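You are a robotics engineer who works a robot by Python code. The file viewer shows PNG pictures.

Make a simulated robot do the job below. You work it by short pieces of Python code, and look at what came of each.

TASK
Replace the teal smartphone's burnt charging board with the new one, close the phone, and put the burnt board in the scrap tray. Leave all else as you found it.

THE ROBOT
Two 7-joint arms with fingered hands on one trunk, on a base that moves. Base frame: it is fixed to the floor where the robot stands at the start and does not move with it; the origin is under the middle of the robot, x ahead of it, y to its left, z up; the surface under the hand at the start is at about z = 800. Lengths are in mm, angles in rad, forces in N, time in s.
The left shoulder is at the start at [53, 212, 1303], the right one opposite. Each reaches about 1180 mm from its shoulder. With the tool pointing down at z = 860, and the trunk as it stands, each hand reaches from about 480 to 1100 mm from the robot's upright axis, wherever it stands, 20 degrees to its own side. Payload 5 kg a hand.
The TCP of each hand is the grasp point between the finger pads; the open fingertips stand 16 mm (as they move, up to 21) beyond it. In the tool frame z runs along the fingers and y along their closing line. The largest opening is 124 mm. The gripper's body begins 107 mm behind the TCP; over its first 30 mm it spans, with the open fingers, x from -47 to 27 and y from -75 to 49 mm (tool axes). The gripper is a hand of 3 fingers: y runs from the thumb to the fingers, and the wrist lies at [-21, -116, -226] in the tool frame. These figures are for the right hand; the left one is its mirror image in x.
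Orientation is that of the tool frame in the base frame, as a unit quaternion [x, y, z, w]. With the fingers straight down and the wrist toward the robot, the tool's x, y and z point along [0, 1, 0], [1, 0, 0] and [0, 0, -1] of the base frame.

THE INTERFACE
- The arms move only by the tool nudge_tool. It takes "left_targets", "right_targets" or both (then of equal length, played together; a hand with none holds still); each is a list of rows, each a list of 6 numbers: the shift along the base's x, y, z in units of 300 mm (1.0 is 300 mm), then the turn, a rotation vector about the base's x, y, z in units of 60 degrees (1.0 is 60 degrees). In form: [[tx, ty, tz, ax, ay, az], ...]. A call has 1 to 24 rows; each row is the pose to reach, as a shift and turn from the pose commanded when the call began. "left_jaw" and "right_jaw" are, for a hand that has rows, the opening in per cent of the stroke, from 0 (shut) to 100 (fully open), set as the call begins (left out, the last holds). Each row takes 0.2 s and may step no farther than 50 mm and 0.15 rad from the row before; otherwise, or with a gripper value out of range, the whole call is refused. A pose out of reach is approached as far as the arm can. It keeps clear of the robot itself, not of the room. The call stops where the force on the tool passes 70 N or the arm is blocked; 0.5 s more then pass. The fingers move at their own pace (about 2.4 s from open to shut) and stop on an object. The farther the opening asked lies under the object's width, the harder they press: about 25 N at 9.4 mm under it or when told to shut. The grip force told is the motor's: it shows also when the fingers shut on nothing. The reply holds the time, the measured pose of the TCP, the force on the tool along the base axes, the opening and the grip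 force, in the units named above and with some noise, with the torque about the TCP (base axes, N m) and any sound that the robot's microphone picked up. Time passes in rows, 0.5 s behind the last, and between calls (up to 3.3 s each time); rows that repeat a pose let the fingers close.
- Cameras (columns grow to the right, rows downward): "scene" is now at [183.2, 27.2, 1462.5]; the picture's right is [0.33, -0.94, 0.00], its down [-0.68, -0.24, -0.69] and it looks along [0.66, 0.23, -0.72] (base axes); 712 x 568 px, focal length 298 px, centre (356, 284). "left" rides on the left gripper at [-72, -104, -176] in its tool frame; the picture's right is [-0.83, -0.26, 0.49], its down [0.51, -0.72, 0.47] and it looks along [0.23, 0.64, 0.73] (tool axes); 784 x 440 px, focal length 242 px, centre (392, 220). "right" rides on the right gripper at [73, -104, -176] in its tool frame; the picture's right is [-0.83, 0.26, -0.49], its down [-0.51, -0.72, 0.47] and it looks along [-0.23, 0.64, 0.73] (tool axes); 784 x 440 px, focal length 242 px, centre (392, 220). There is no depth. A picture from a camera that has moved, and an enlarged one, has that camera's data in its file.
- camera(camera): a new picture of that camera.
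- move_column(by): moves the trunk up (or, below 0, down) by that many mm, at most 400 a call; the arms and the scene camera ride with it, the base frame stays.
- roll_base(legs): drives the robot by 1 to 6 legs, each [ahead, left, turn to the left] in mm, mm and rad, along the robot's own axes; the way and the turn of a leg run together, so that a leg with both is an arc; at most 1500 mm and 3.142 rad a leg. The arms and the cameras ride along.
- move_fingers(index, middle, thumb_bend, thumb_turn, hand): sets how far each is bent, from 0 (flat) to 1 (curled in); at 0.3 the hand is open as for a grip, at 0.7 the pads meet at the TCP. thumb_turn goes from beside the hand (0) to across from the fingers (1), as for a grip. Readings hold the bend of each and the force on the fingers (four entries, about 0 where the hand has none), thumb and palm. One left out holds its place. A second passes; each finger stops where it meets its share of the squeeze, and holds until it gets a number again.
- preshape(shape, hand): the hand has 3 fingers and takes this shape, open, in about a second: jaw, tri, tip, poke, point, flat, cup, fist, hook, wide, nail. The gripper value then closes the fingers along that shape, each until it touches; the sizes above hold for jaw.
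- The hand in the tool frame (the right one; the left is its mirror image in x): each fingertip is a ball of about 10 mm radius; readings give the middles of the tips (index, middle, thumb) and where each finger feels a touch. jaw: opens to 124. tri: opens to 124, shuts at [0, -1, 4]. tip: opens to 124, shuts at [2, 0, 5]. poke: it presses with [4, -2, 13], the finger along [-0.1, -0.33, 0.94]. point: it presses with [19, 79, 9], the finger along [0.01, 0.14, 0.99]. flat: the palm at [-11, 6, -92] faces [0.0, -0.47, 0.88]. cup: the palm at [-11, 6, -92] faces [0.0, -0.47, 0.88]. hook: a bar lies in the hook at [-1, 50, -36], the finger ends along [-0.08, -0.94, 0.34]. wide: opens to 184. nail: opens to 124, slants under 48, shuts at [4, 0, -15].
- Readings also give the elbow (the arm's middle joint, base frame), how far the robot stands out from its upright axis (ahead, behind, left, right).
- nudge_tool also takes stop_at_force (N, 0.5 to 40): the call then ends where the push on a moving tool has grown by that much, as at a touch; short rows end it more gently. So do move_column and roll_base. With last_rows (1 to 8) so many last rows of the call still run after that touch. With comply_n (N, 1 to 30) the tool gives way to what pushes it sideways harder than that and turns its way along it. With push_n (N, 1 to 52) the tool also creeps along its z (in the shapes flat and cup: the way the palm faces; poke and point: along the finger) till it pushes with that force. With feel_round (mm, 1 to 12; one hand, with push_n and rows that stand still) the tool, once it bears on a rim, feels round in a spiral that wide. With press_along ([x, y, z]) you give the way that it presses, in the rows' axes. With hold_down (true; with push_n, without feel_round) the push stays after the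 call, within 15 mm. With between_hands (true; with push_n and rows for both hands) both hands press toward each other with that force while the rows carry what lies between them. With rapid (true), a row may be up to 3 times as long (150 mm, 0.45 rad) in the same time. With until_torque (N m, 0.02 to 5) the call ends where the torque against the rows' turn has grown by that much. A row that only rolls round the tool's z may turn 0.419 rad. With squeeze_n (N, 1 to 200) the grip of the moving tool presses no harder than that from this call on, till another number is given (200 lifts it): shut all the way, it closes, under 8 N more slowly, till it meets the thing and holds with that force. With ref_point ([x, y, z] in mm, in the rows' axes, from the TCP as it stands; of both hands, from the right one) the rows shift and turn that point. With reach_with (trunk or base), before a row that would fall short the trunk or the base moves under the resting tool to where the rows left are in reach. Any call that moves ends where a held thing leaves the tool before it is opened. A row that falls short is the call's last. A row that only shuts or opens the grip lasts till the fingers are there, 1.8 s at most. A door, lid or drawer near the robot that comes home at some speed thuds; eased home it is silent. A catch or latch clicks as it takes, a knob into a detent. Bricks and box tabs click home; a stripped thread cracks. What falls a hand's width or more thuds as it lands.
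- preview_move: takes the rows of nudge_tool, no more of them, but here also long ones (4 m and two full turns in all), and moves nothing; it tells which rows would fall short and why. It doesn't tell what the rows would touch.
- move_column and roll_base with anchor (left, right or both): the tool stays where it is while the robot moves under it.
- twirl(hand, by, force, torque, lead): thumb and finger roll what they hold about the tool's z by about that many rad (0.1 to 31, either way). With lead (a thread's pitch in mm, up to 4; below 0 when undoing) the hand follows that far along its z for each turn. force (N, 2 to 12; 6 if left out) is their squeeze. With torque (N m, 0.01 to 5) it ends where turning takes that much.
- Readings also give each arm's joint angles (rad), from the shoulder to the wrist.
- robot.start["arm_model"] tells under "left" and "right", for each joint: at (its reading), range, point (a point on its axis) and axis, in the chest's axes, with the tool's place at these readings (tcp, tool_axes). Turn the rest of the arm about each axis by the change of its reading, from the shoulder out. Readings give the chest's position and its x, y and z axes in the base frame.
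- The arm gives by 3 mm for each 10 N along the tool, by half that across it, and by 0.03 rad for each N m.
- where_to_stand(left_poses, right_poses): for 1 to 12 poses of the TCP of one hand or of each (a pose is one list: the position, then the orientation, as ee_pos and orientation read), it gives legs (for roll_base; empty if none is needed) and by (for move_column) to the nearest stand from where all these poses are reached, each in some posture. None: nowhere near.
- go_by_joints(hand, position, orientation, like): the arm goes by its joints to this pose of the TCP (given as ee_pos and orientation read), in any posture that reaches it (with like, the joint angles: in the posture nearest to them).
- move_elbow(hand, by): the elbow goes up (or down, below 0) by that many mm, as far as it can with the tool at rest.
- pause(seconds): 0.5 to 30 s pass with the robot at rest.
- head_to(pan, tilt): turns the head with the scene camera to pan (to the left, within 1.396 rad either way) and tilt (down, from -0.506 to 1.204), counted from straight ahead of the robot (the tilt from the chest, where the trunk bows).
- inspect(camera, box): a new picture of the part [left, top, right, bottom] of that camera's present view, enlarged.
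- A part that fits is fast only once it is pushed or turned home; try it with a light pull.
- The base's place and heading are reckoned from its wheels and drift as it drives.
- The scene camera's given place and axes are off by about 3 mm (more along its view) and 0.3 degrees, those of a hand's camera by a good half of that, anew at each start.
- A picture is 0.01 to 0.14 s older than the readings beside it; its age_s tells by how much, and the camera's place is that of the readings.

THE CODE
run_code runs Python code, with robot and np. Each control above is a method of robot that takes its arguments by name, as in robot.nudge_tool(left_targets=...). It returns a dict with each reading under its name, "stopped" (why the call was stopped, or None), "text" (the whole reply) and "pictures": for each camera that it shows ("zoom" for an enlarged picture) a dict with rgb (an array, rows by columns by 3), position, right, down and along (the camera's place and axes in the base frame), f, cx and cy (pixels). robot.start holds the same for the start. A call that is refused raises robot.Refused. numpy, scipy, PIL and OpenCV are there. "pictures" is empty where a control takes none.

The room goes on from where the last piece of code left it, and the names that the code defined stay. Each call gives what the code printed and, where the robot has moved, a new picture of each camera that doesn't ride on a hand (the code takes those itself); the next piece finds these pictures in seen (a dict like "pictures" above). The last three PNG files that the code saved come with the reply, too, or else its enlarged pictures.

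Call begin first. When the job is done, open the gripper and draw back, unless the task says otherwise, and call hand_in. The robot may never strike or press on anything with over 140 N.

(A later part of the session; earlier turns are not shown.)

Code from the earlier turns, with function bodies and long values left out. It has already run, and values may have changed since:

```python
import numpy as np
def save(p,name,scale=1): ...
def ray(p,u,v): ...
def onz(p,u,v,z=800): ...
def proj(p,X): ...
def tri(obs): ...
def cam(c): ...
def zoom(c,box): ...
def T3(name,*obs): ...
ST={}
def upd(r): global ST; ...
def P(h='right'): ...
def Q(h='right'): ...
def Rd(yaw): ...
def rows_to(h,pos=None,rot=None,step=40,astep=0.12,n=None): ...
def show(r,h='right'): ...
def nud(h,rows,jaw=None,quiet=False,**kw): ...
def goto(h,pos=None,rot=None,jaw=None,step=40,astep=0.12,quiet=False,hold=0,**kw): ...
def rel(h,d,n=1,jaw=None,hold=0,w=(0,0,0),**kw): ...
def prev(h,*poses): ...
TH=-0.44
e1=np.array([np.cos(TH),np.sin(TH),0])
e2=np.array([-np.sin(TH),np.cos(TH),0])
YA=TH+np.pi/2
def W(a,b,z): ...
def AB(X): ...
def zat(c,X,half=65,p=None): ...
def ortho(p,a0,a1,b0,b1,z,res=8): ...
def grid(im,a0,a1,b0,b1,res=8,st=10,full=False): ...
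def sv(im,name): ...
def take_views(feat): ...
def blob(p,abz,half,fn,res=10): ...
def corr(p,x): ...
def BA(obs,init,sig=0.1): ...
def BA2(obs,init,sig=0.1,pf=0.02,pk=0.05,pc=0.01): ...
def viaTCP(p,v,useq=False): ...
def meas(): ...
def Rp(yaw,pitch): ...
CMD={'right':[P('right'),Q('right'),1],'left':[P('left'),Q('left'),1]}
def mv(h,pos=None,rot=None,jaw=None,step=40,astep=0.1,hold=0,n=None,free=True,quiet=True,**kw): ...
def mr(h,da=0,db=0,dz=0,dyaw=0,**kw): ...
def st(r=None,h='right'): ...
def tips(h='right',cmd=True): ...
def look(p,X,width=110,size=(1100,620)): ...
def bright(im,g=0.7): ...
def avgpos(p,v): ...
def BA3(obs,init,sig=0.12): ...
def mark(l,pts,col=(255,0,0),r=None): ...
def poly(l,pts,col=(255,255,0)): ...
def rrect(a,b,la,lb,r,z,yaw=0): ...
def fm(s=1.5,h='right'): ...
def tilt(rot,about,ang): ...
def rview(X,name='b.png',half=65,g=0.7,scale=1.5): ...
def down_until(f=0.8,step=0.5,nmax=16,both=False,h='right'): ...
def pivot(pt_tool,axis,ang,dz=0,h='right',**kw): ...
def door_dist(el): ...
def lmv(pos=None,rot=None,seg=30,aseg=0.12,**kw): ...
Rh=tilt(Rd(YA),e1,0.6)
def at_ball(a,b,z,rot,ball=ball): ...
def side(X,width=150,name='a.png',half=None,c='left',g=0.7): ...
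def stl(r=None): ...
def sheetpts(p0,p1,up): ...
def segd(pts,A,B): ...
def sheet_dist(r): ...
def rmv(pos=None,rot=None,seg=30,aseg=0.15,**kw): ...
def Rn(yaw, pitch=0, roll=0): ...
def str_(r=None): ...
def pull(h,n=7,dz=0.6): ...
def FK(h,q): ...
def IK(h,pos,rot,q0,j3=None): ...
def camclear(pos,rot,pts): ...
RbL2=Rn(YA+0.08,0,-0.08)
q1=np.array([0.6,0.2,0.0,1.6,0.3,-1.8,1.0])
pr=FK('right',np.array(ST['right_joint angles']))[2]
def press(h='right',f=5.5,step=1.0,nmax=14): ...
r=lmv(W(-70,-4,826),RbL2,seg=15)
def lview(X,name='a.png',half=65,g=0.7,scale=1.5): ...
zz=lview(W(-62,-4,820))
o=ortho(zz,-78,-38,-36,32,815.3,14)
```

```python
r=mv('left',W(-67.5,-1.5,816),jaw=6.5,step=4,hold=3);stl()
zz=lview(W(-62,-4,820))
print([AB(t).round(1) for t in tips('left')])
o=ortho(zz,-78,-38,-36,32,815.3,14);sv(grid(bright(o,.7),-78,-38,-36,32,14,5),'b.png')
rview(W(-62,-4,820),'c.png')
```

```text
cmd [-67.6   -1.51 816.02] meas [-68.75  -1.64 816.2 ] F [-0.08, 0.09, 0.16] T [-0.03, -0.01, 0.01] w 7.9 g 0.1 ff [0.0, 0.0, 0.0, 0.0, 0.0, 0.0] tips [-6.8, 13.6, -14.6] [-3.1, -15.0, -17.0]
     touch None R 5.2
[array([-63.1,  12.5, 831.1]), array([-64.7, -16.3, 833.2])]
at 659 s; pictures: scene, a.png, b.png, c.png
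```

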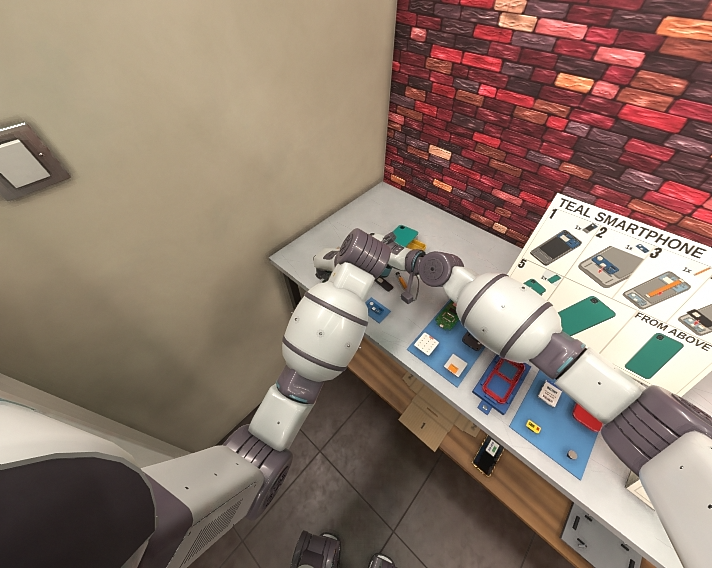

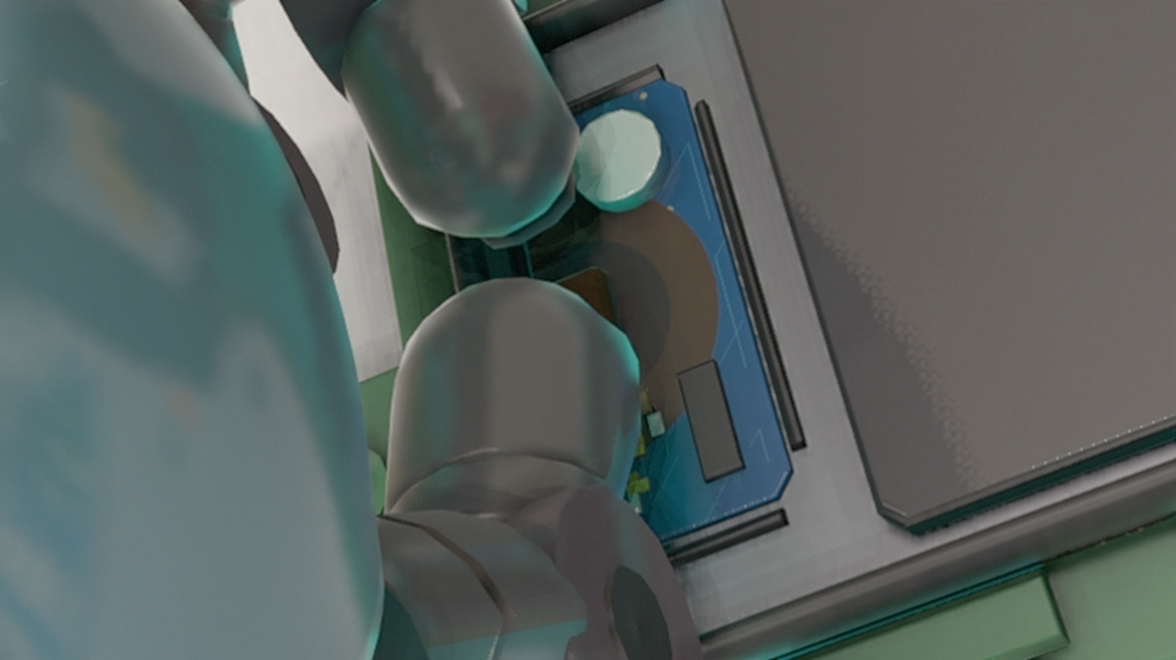

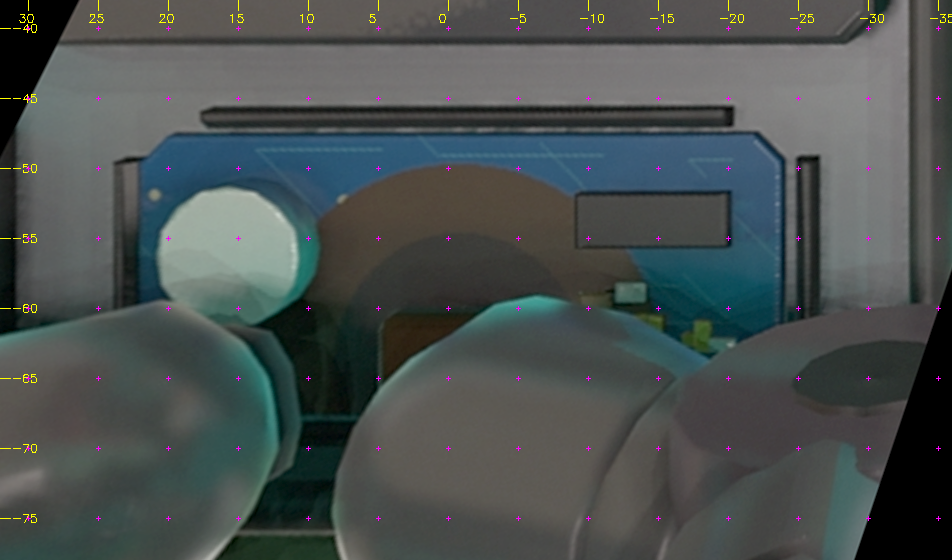

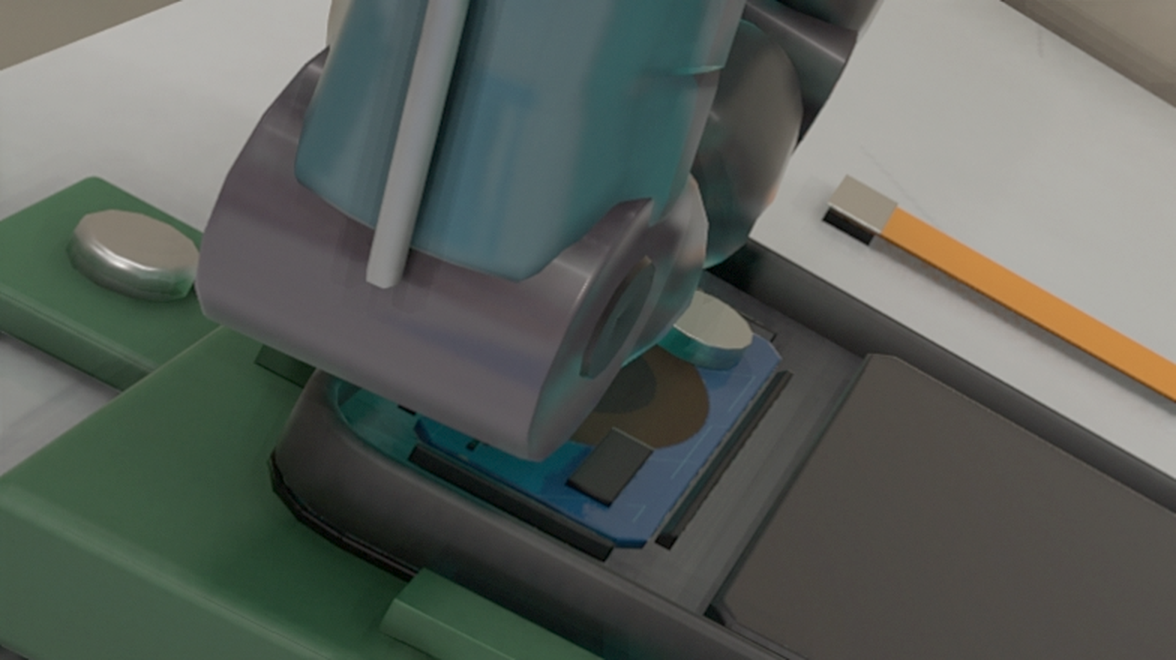

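```python
def touchw(h='left'):
    c=CMD[h];out=[]
    for t in ST.get(h+'_touch',[]) or []:
        out.append(None if (t is None or isinstance(t,str)) else AB(c[0]+c[1].apply(t)).round(1).tolist())
    return out
def feel(h='left',f=0.8,step=0.5,nmax=14):
    for i in range(nmax):
        r=mr(h,dz=-step,hold=2,free=False);ff=r[h+'_finger forces'];F=np.array(r[h+'_mean force'])
        print(AB(CMD[h][0]).round(2),ff[0],ff[4],np.array([F@e1,F@e2,F[2]]).round(1),touchw(h))
        if max(ff[0],ff[4])>f or F[2]>f+0.7 or r['stopped']: break
    return r
mr('left',da=-2.0,db=0.3,free=False)
r=feel('left',1.5)
zz=lview(W(-62,-4,820))
```

```text
[-69.6   -1.21 815.52] 0.0 0.0 [ 0.1  0.1 -0. ] []
[-69.6   -1.21 815.02] 0.0 0.0 [-0.2 -0.   0.4] []
[-69.6   -1.21 814.52] 0.0 0.1 [-0.2 -0.3 -0.1] []
[-69.6   -1.21 814.02] 0.1 0.7 [ 0.2 -0.1  0.8] [None, None, [-71.6, -6.1, 819.9]]
[-69.6   -1.21 813.52] 0.1 1.8 [-0.1 -0.2  1.7] [None, None, [-71.7, -8.7, 819.2]]
at 663 s; pictures: scene, a.png
```

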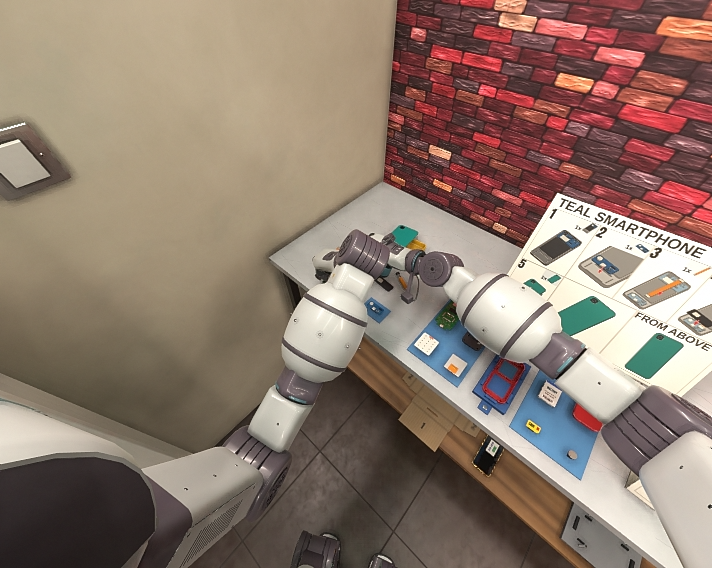

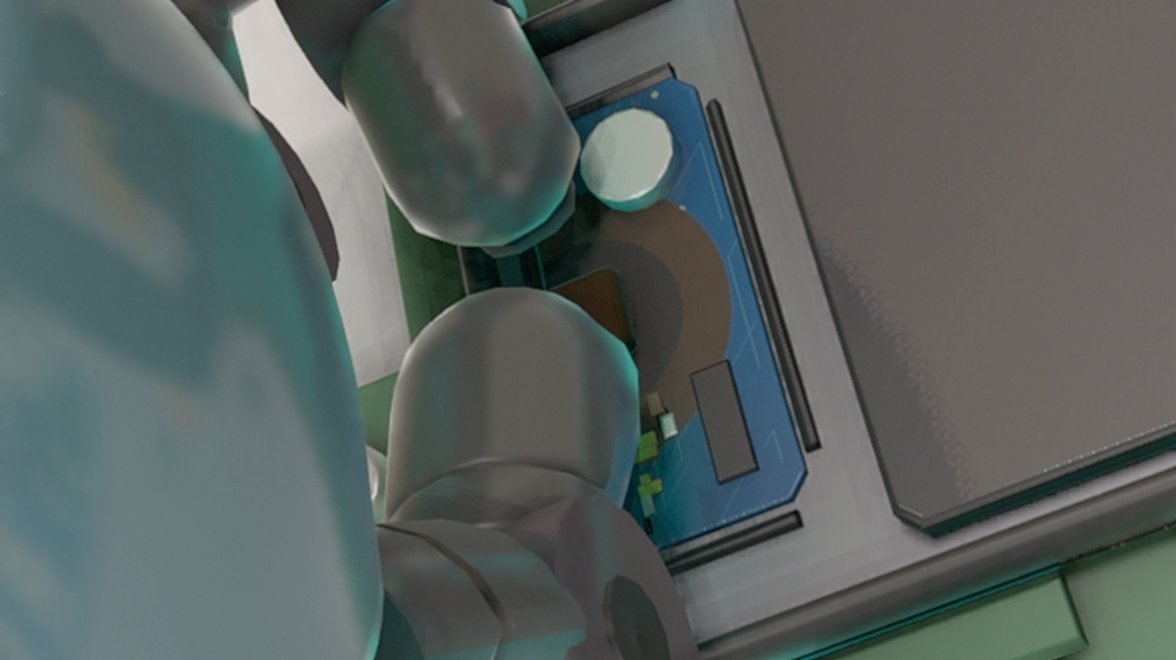

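```python
mr('left',dz=1.5,free=False);mr('left',da=1.5,dyaw=0.03,free=False)
r=feel('left',1.5)
zz=lview(W(-62,-4,820))
```

```text
[-68.1   -1.21 814.52] 0.1 0.0 [-0.1  0.3  0.1] []
[-68.1   -1.21 814.02] 0.2 0.1 [0.2 0.2 0.1] []
[-68.1   -1.21 813.52] 2.1 0.1 [ 0.1 -0.1  1. ] [[-71.1, 13.7, 820.5], None, None]
at 667 s; pictures: scene, a.png
```

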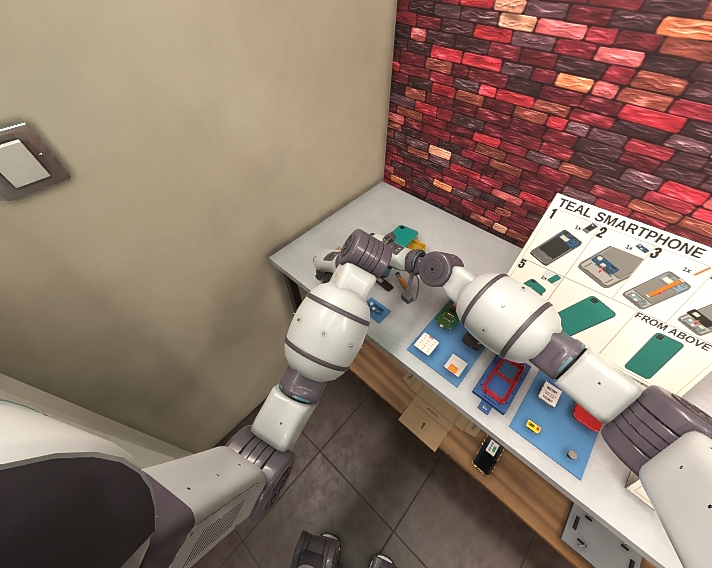

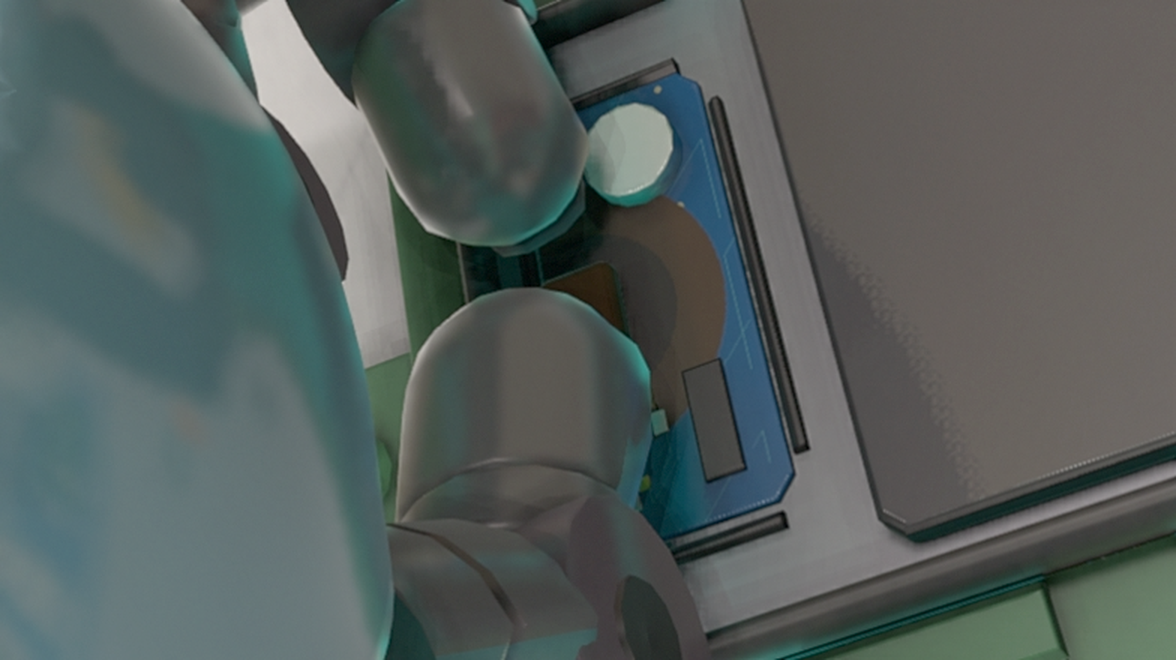

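```python
def probe(a,b,yaw,roll,pitch=0,z0=815.5,f=1.0,step=0.5,nmax=14,h='left'):
    c=CMD[h]
    mv(h,[c[0][0],c[0][1],max(z0,c[0][2]+1)],free=False)
    mv(h,W(a,b,z0),Rn(YA+yaw,pitch,roll),free=False)
    for i in range(nmax):
        r=mr(h,dz=-step,hold=1,free=False);ff=r[h+'_finger forces']
        if max(ff[0],ff[4])>f or r['stopped']: break
    print((a,b,yaw,roll,pitch),'z',round(CMD[h][0][2],2),ff[0],ff[4],touchw(h),'R',r['right_finger forces'][0]);return r
probe(-67,-1.2,0.08,-0.08);probe(-66,-1.2,0.08,-0.08);probe(-65,-1.2,0.08,-0.08)
zz=lview(W(-62,-4,820))
```

```text
(-67, -1.2, 0.08, -0.08, 0) z 812.0 2.2 0.0 [[-58.2, 8.5, 817.3], None, None] R 4.8
(-66, -1.2, 0.08, -0.08, 0) z 813.0 1.1 0.0 [[-55.8, 7.5, 817.9], None, None] R 4.7
(-65, -1.2, 0.08, -0.08, 0) z 811.5 1.6 0.1 [[-54.8, 6.3, 817.6], None, None] R 4.5
at 684 s; pictures: scene, a.png
```

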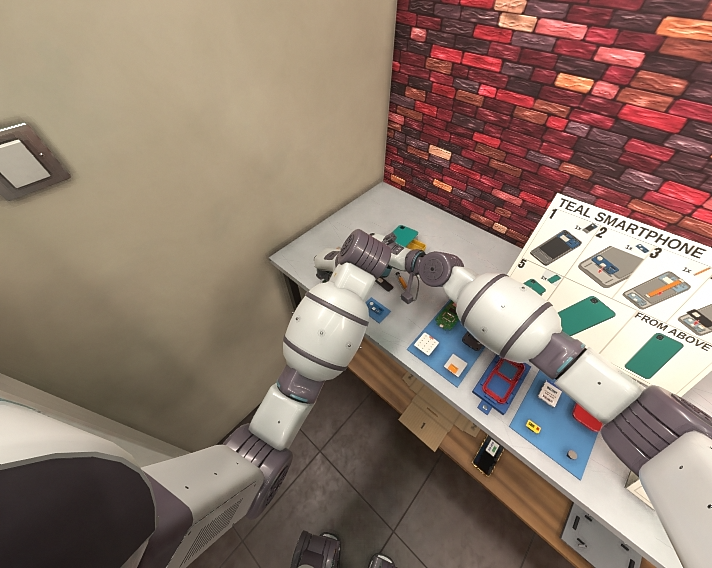

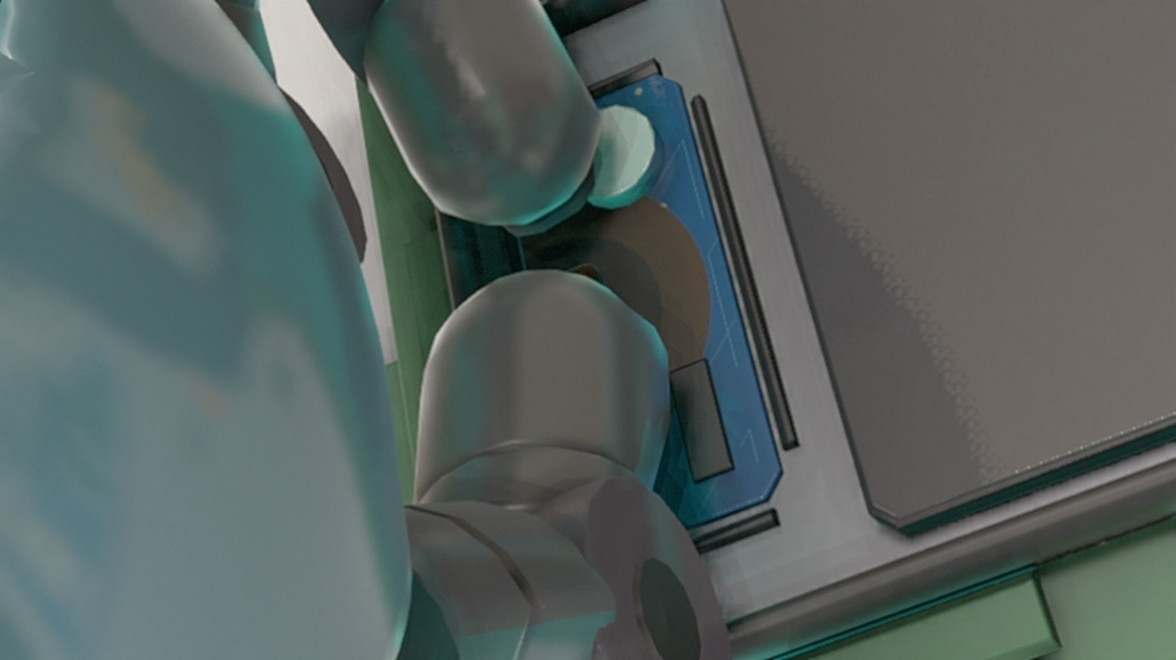

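```python
probe(-67,-5.5,0.08,-0.08);probe(-67.6,-5.5,0.06,-0.08)
zz=lview(W(-62,-4,820));stl()
```

```text
(-67, -5.5, 0.08, -0.08, 0) z 812.0 1.7 0.0 [[-58.5, 9.5, 817.0], None, None] R 4.6
(-67.6, -5.5, 0.06, -0.08, 0) z 812.0 2.1 0.1 [[-58.9, 8.7, 818.4], None, None] R 4.4
cmd [-67.6  -5.5 812. ] meas [-67.5  -5.7 812.7] F [-0.4, 0.1, 1.8] T [0.02, -0.05, 0.01] w 8.3 g 0.0 ff [2.1, 0.0, 0.0, 0.0, 0.1, 0.0] tips [-6.6, 14.2, -13.6] [-3.1, -15.4, -16.3]
     touch [[-10.0, 13.7, -5.6], None, None] R 4.4
at 695 s; pictures: scene, a.png
```

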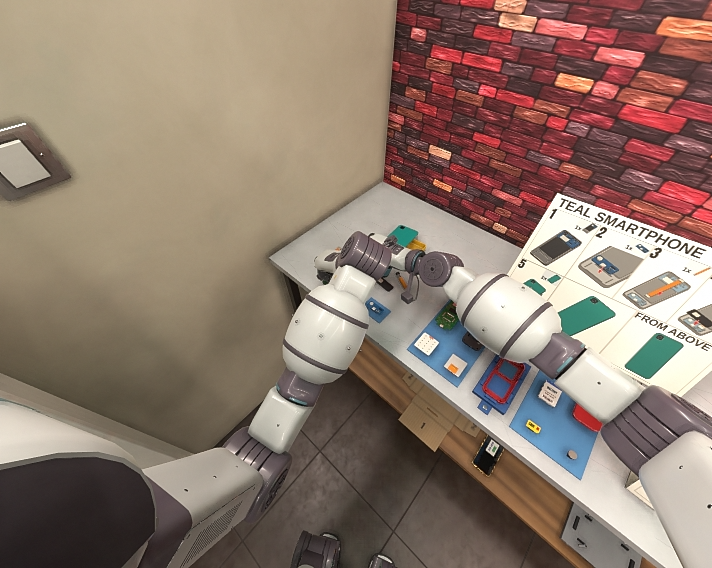

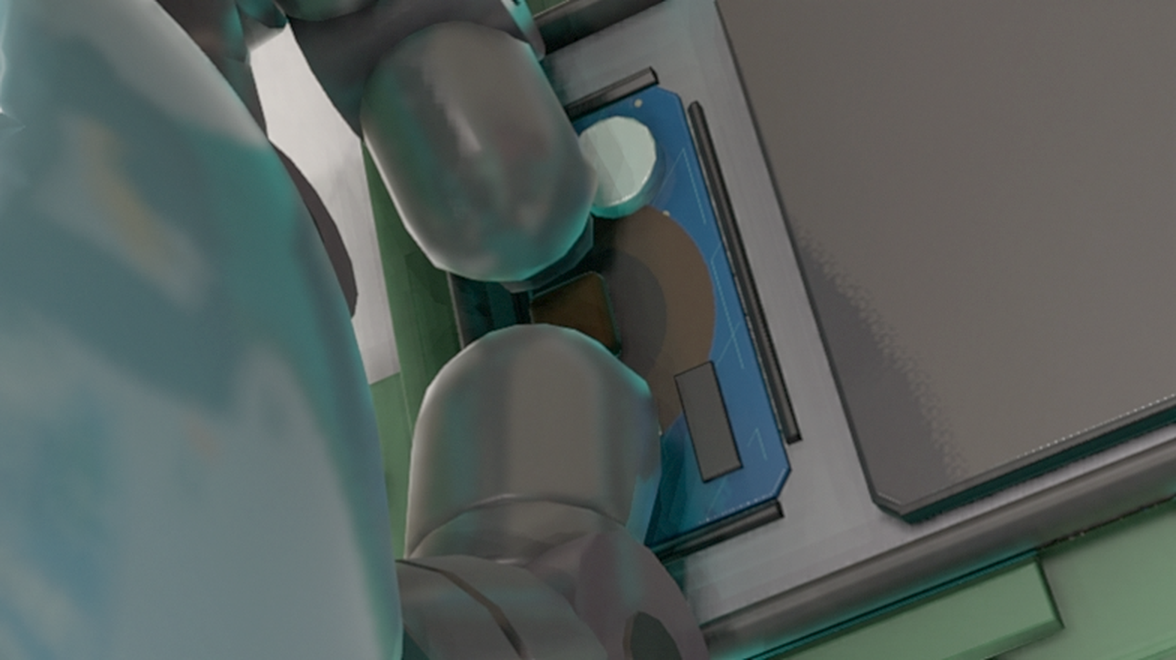

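```python
def rep(r,h='left'):
    ff=r[h+'_finger forces'];F=np.array(r.get(h+'_mean force',r[h+'_wrist_force']))
    print(AB(CMD[h][0]).round(2),ff[0],ff[4],np.array([F@e1,F@e2,F[2]]).round(1),'w',r[h+'_gripper_width'],touchw(h))
r=mr('left',db=-0.7,dz=0.3,hold=2,free=False);rep(r)
for i in range(5):
    r=mr('left',da=-0.5,hold=2,free=False);rep(r)
    if r['left_finger forces'][0]<0.4 or max(r['left_finger forces'])>4: break
zz=lview(W(-62,-4,820));stl()
```

```text
[-67.6  -6.2 812.3] 2.6 0.1 [0.6 0.3 2.8] w 7.5 [[-58.6, 9.1, 818.3], None, None]
[-68.1  -6.2 812.3] 1.4 0.0 [ 0.4 -0.2  2. ] w 9.6 [[-59.3, 9.6, 818.2], None, None]
[-68.6  -6.2 812.3] 1.1 0.2 [0.4 0.4 0.8] w 7.5 [[-70.3, 8.2, 820.0], None, None]
[-69.1  -6.2 812.3] 1.0 0.3 [ 1.4 -0.2  0.3] w 8.3 [[-72.7, 10.2, 819.1], None, [-72.3, -20.5, 820.0]]
[-69.6  -6.2 812.3] 3.0 0.7 [2.3 0.2 0.2] w 7.4 [[-73.5, 11.1, 818.1], None, [-73.0, -25.0, 818.8]]
[-70.1  -6.2 812.3] 4.4 1.0 [4.9 0.5 0. ] w 9.0 [[-73.6, 11.6, 818.7], None, [-73.6, -21.2, 819.0]]
cmd [-70.1  -6.2 812.3] meas [-68.39  -7.33 812.3 ] F [4.59, -1.64, 0.04] T [-0.05, 0.03, -0.06] w 9.0 g 0.1 ff [4.4, 0.0, 0.1, 0.0, 1.0, 0.0] tips [-6.0, 14.5, -13.9] [-1.9, -14.9, -16.9]
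     touch [[1.9, 18.0, -6.6], None, [3.8, -14.8, -7.0]] R 5.2
at 700 s; pictures: scene, a.png
```

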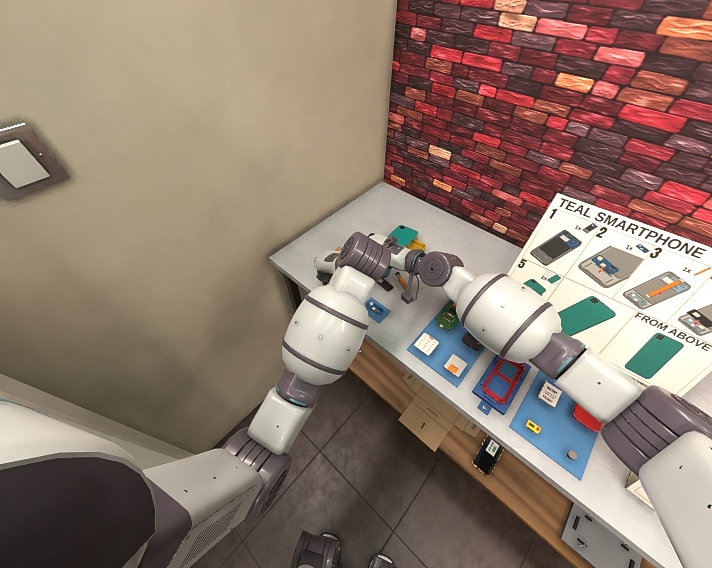

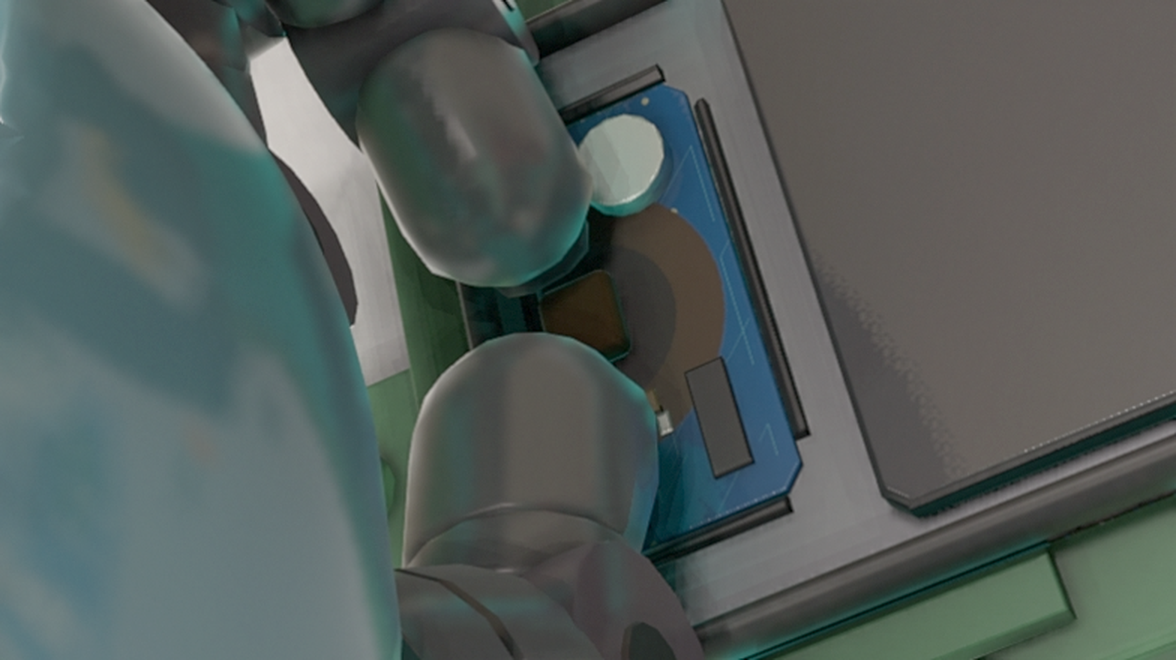

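```python
r=mr('left',da=1.1,hold=2,free=False);rep(r)
for i in range(6):
    r=mr('left',dz=-0.5,hold=2,free=False);rep(r)
    if r['left_mean force'][2]>2.5: break
zz=lview(W(-62,-4,820));stl()
```

```text
[-69.   -6.2 812.3] 2.0 1.2 [2.4 0.9 0.9] w 9.0 [[-72.6, 10.8, 819.8], None, [-72.3, -20.4, 820.4]]
[-69.   -6.2 811.8] 0.0 1.9 [ 0.7 -0.2  2.5] w 7.8 [None, None, [-72.9, -21.1, 819.6]]
cmd [-69.   -6.2 811.8] meas [-68.88  -5.13 813.  ] F [0.57, -0.51, 2.51] T [-0.04, -0.03, 0.02] w 7.8 g 0.2 ff [0.0, 0.0, 0.0, 0.0, 1.9, 0.1] tips [-5.7, 13.7, -13.9] [-3.2, -15.0, -16.1]
     touch [None, None, [4.1, -14.6, -8.2]] R 4.7
at 702 s; pictures: scene, a.png
```

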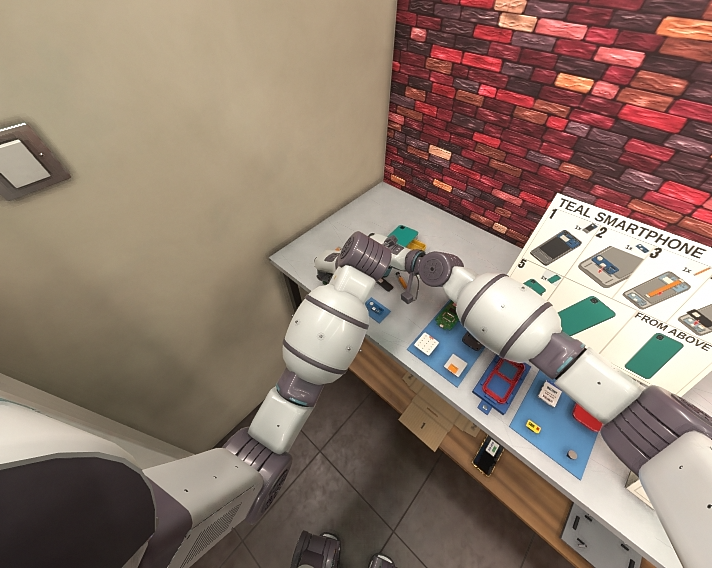

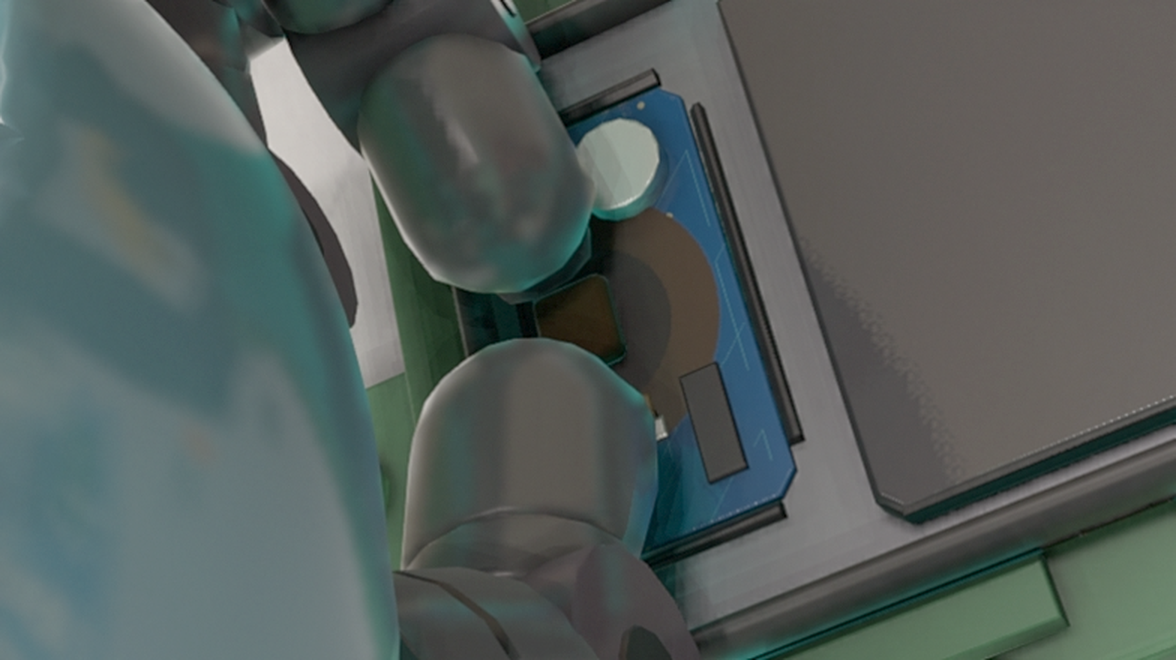

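```python
r=pivot([-4,15,-6],[0,0,1],0.05,dz=0.3,h='left',hold=2);rep(r)
for i in range(6):
    r=mr('left',dz=-0.5,hold=2,free=False);rep(r)
    if r['left_mean force'][2]>2.5: break
zz=lview(W(-62,-4,820));stl()
```

```text
[-68.24  -6.31 812.1 ] 1.3 0.5 [0.8 0.4 1. ] w 8.7 [[-70.3, 5.9, 819.4], None, [-72.0, -21.9, 821.1]]
[-68.24  -6.31 811.6 ] 0.7 0.2 [0.6 0.1 0.1] w 8.2 [[-71.7, 6.6, 819.4], None, None]
[-68.24  -6.31 811.1 ] 1.4 0.9 [0.6 0.5 1.2] w 8.2 [[-70.0, 5.2, 819.0], None, [-72.6, -21.0, 819.9]]
[-68.24  -6.31 810.6 ] 4.9 0.2 [1.8 1.1 3. ] w 8.2 [[-70.1, 6.5, 818.1], None, None]
cmd [-68.24  -6.31 810.6 ] meas [-67.56  -6.28 810.9 ] F [2.11, 0.17, 3.02] T [0.06, 0.02, -0.04] w 8.2 g 0.1 ff [4.9, 0.0, 0.0, 0.1, 0.2, 0.0] tips [-4.8, 14.1, -13.8] [-3.1, -14.4, -17.2]
     touch [[-0.2, 12.9, -7.5], None, None] R 4.7
at 705 s; pictures: scene, a.png
```

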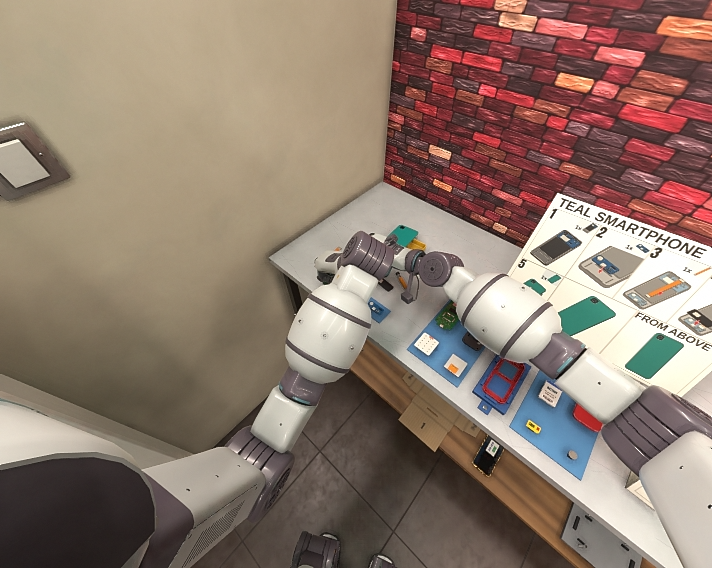

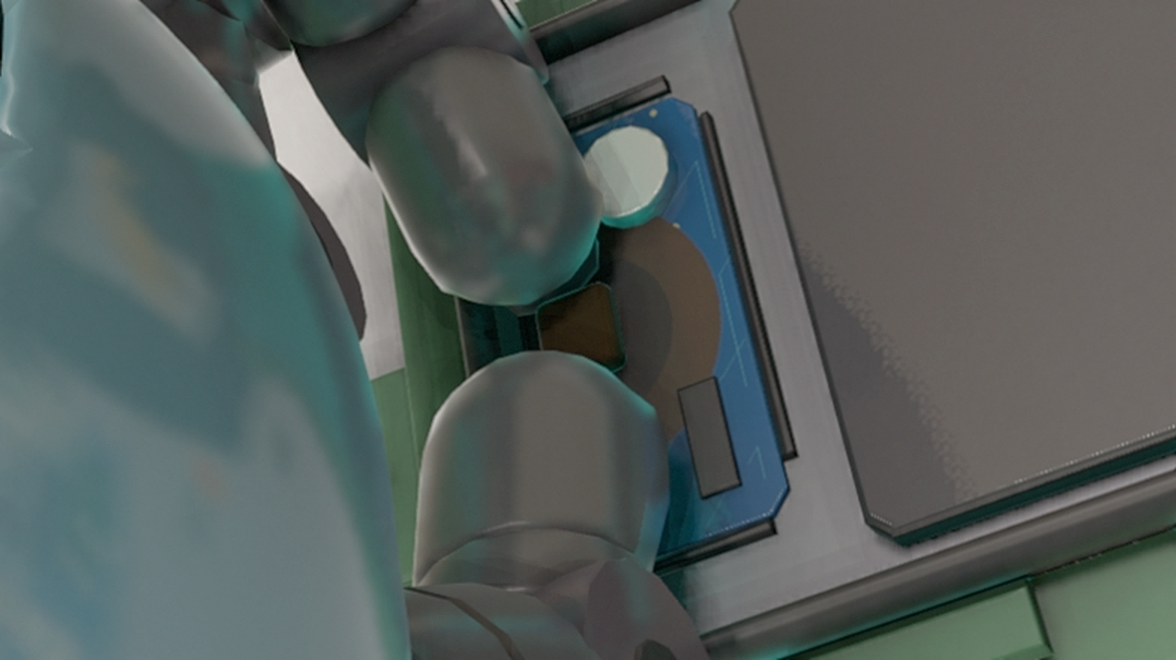

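```python
r=mr('left',dz=0.3,db=0.5,hold=1,free=False);rep(r)
r=mv('left',jaw=0,hold=9,free=False,squeeze_n=8);rep(r);stl()
zz=lview(W(-62,-4,820))
```

```text
[-68.24  -5.81 810.9 ] 3.9 0.2 [2.8 0.4 2.6] w 7.6 [[-71.3, 7.4, 818.7], None, None]
[-68.24  -5.81 810.9 ] 9.9 6.7 [2.3 1.4 2.1] w 2.8 [[-67.7, 2.9, 818.7], None, [-67.0, -9.0, 817.9]]
cmd [-68.24  -5.81 810.9 ] meas [-67.98  -4.92 811.5 ] F [2.69, 0.3, 2.14] T [0.04, 0.03, -0.02] w 2.8 g 8.2 ff [9.9, 0.0, 0.0, 0.1, 6.7, 0.1] tips [-6.4, 12.9, -13.9] [-2.3, -11.2, -17.5]
     touch [[-2.1, 8.6, -7.7], None, [-1.4, -3.3, -6.9]] R 4.6
at 709 s; pictures: scene, a.png
```

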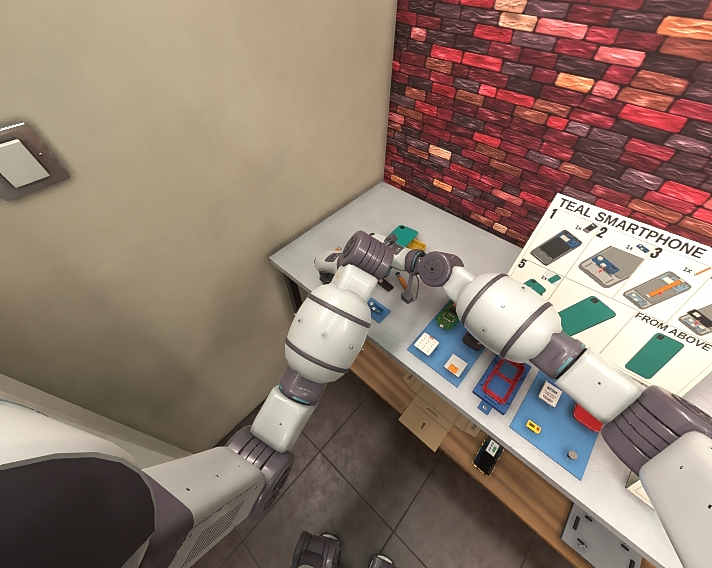

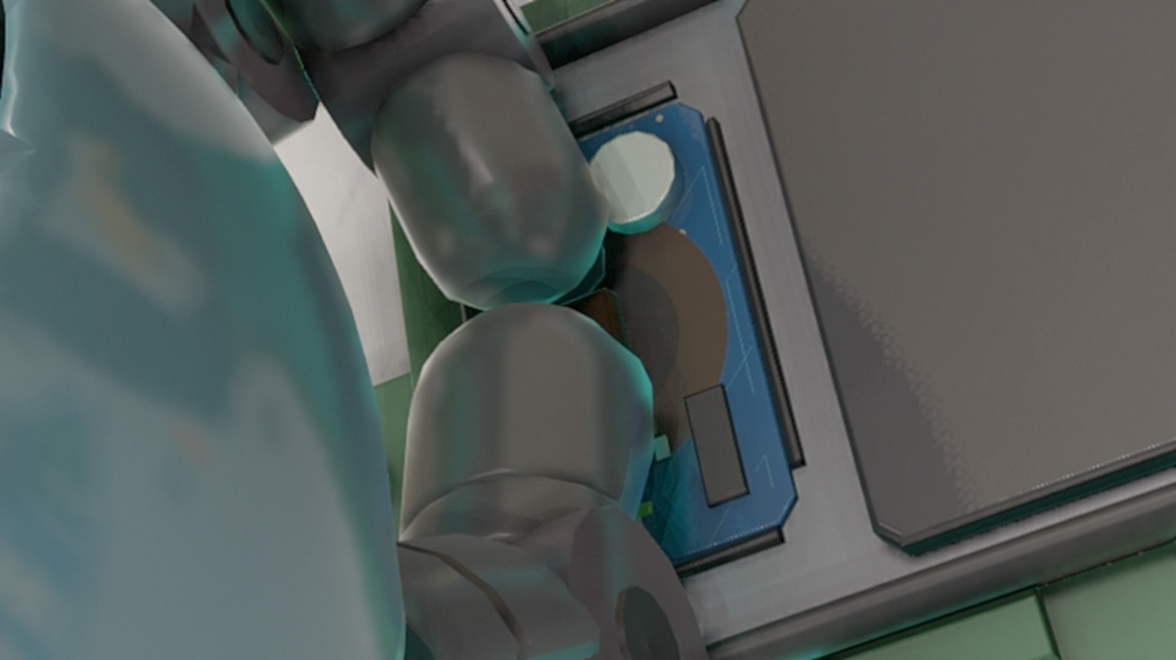

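```python
G_old=[CMD['left'][0].copy(),CMD['left'][1]]
r=mr('right',dz=-1.2,hold=1,free=False);str_()
r=pull('left',9,0.5)
zz=lview(W(-62,-4,820));rview(W(-58,-10,818),'b.png')
```

```text
cmd [ 32.17  -3.97 824.11] meas [ 32.87  -4.09 828.1 ] F [-0.6, -1.2, 6.1] T [0.0, -0.01, 0.01] w 0.1 g 0.0 ff [6.0, 0.1, 0.0, 0.0, 0.0, 0.0] tips [4.0, 4.0, 5.3] [9.6, -3.4, -49.8]
     touch [[4.2, -0.5, 11.3], None, None] L 9.9
cmd [-68.24  -5.81 811.4 ] meas [-67.94  -5.01 811.5 ] F [2.73, 1.43, 1.99] T [0.02, 0.01, 0.01] w 2.8 g 7.9 ff [10.1, 0.0, 0.0, 0.1, 6.7, 0.1] tips [-6.4, 12.9, -13.9] [-2.3, -11.2, -17.5]
     touch [[-1.3, 7.4, -6.2], None, [-1.0, -4.2, -7.5]] R 6.1
cmd [-68.24  -5.81 811.9 ] meas [-68.07  -4.97 811.8 ] F [2.2, 0.88, 0.39] T [0.03, 0.04, 0.0] w 2.8 g 7.7 ff [8.9, 0.1, 0.0, 0.1, 6.0, 0.1] tips [-6.4, 12.9, -13.9] [-2.3, -11.2, -17.5]
     touch [[-2.5, 6.9, -6.1], None, [-1.4, -2.4, -6.5]] R 5.8
cmd [-68.24  -5.81 812.4 ] meas [-67.54  -5.38 811.9 ] F [1.83, 0.85, -0.57] T [-0.02, 0.04, 0.01] w 3.0 g 3.7 ff [5.1, 0.0, 0.0, 0.0, 2.1, 0.0] tips [-6.4, 12.9, -13.9] [-2.3, -11.2, -17.5]
     touch [[-1.0, 8.6, -5.9], None, [-2.0, -3.3, -6.9]] R 6.0
cmd [-68.24  -5.81 812.9 ] meas [-67.5   -5.47 812.2 ] F [1.59, 0.83, -0.43] T [-0.04, -0.02, -0.04] w 3.1 g 3.8 ff [5.5, 0.0, 0.1, 0.0, 2.9, 0.0] tips [-6.4, 12.9, -13.9] [-2.3, -11.2, -17.5]
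     touch [[-1.5, 8.7, -5.7], None, [-1.1, -2.5, -6.0]] R 6.1
cmd [-68.24  -5.81 813.4 ] meas [-67.5   -5.47 812.1 ] F [1.84, 0.08, 0.32] T [0.01, 0.0, -0.01] w 3.1 g 3.5 ff [5.5, 0.1, 0.0, 0.0, 2.8, 0.1] tips [-6.4, 12.9, -13.9] [-2.3, -11.2, -17.5]
     touch [[-2.6, 9.1, -6.1], None, [-2.5, -3.5, -6.9]] R 6.1
cmd [-68.24  -5.81 813.9 ] meas [-68.77  -4.41 812.9 ] F [1.71, 0.51, -0.19] T [0.01, 0.03, -0.02] w 2.2 g 4.4 ff [4.8, 0.0, 0.0, 0.1, 2.5, 0.1] tips [-6.4, 12.9, -13.9] [-2.3, -11.2, -17.5]
     touch [[-2.0, 7.4, -6.0], None, [-2.2, -3.0, -5.8]] R 6.1
cmd [-68.24  -5.81 814.4 ] meas [-68.82  -4.55 812.8 ] F [1.64, 0.47, -0.1] T [0.0, -0.03, -0.04] w 2.3 g 4.8 ff [5.2, 0.0, 0.0, 0.0, 2.7, 0.1] tips [-6.4, 12.9, -13.9] [-3.0, -10.3, -16.1]
     touch [[-1.2, 9.1, -4.7], None, [-2.3, -2.8, -5.9]] R 5.9
cmd [-68.24  -5.81 814.9 ] meas [-68.31  -5.85 814.  ] F [0.42, 0.55, -0.01] T [-0.03, -0.01, -0.01] w 2.3 g 3.7 ff [3.9, 0.0, 0.0, 0.0, 3.0, 0.0] tips [-6.4, 12.9, -13.9] [-3.0, -10.3, -16.1]
     touch [[-3.2, 6.2, -5.1], None, [-1.8, -3.6, -6.3]] R 5.7
cmd [-68.24  -5.81 815.4 ] meas [-68.09  -5.86 814.  ] F [0.54, 0.8, 0.14] T [0.01, 0.02, -0.02] w 2.3 g 3.8 ff [4.0, 0.0, 0.1, 0.1, 2.9, 0.0] tips [-6.4, 12.9, -13.9] [-3.0, -10.3, -16.1]
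     touch [[-2.7, 6.1, -4.8], None, [-1.8, -3.1, -5.5]] R 5.8
at 717 s; pictures: scene, a.png, b.png
```

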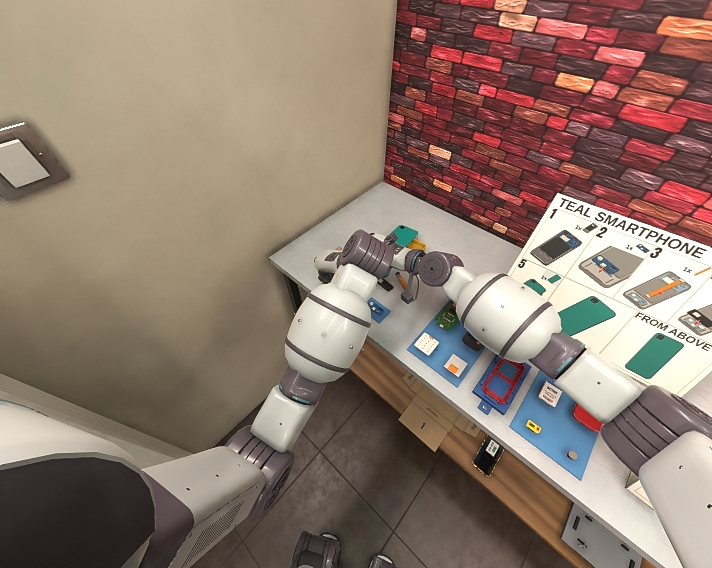

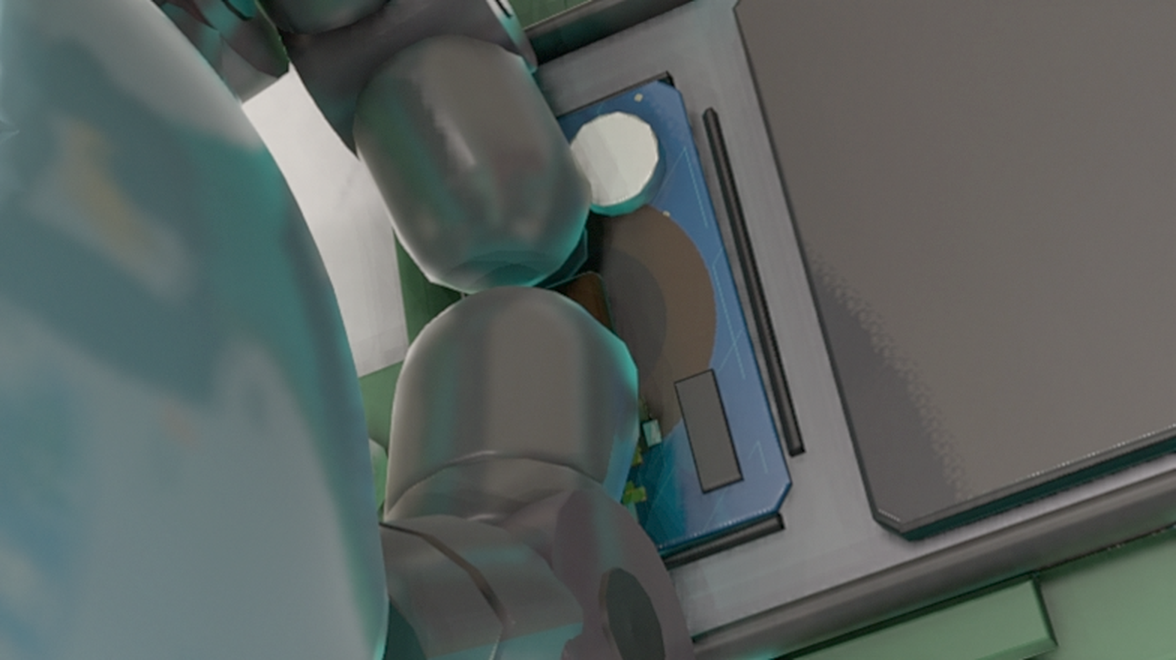

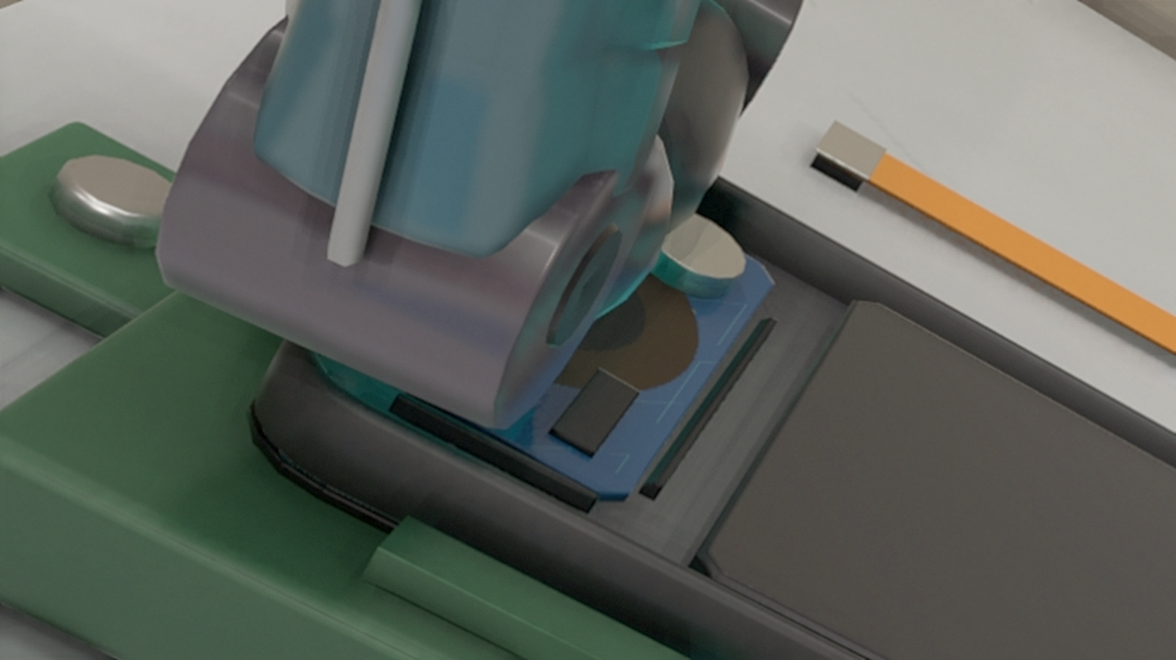

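```python
for i in range(4):
    r=mr('left',dz=1.0,da=0.25,hold=2,free=False);rep(r)
    if r['stopped']: CMD['right']=[P('right'),Q('right'),0];break
zz=lview(W(-62,-4,822));rview(W(-58,-10,820),'b.png')
```

```text
[-67.99  -5.81 816.4 ] 3.4 3.0 [-0.4  0.5  0.1] w 2.5 [[-66.4, 0.2, 822.5], None, [-66.1, -8.8, 822.3]]
[-67.74  -5.81 817.4 ] 3.2 3.2 [-0.5  0.4  0.1] w 2.5 [[-66.0, 0.9, 822.8], None, [-65.2, -7.7, 822.8]]
[-67.49  -5.81 818.4 ] 3.4 3.2 [-0.3 -0.2 -0.6] w 2.5 [[-65.0, 0.3, 823.8], None, [-64.8, -9.0, 825.1]]
[-67.24  -5.81 819.4 ] 3.2 3.2 [-0.4  0.1  0.2] w 2.5 [[-65.4, 0.3, 824.3], None, [-64.9, -9.0, 825.4]]
at 720 s; pictures: scene, a.png, b.png
```

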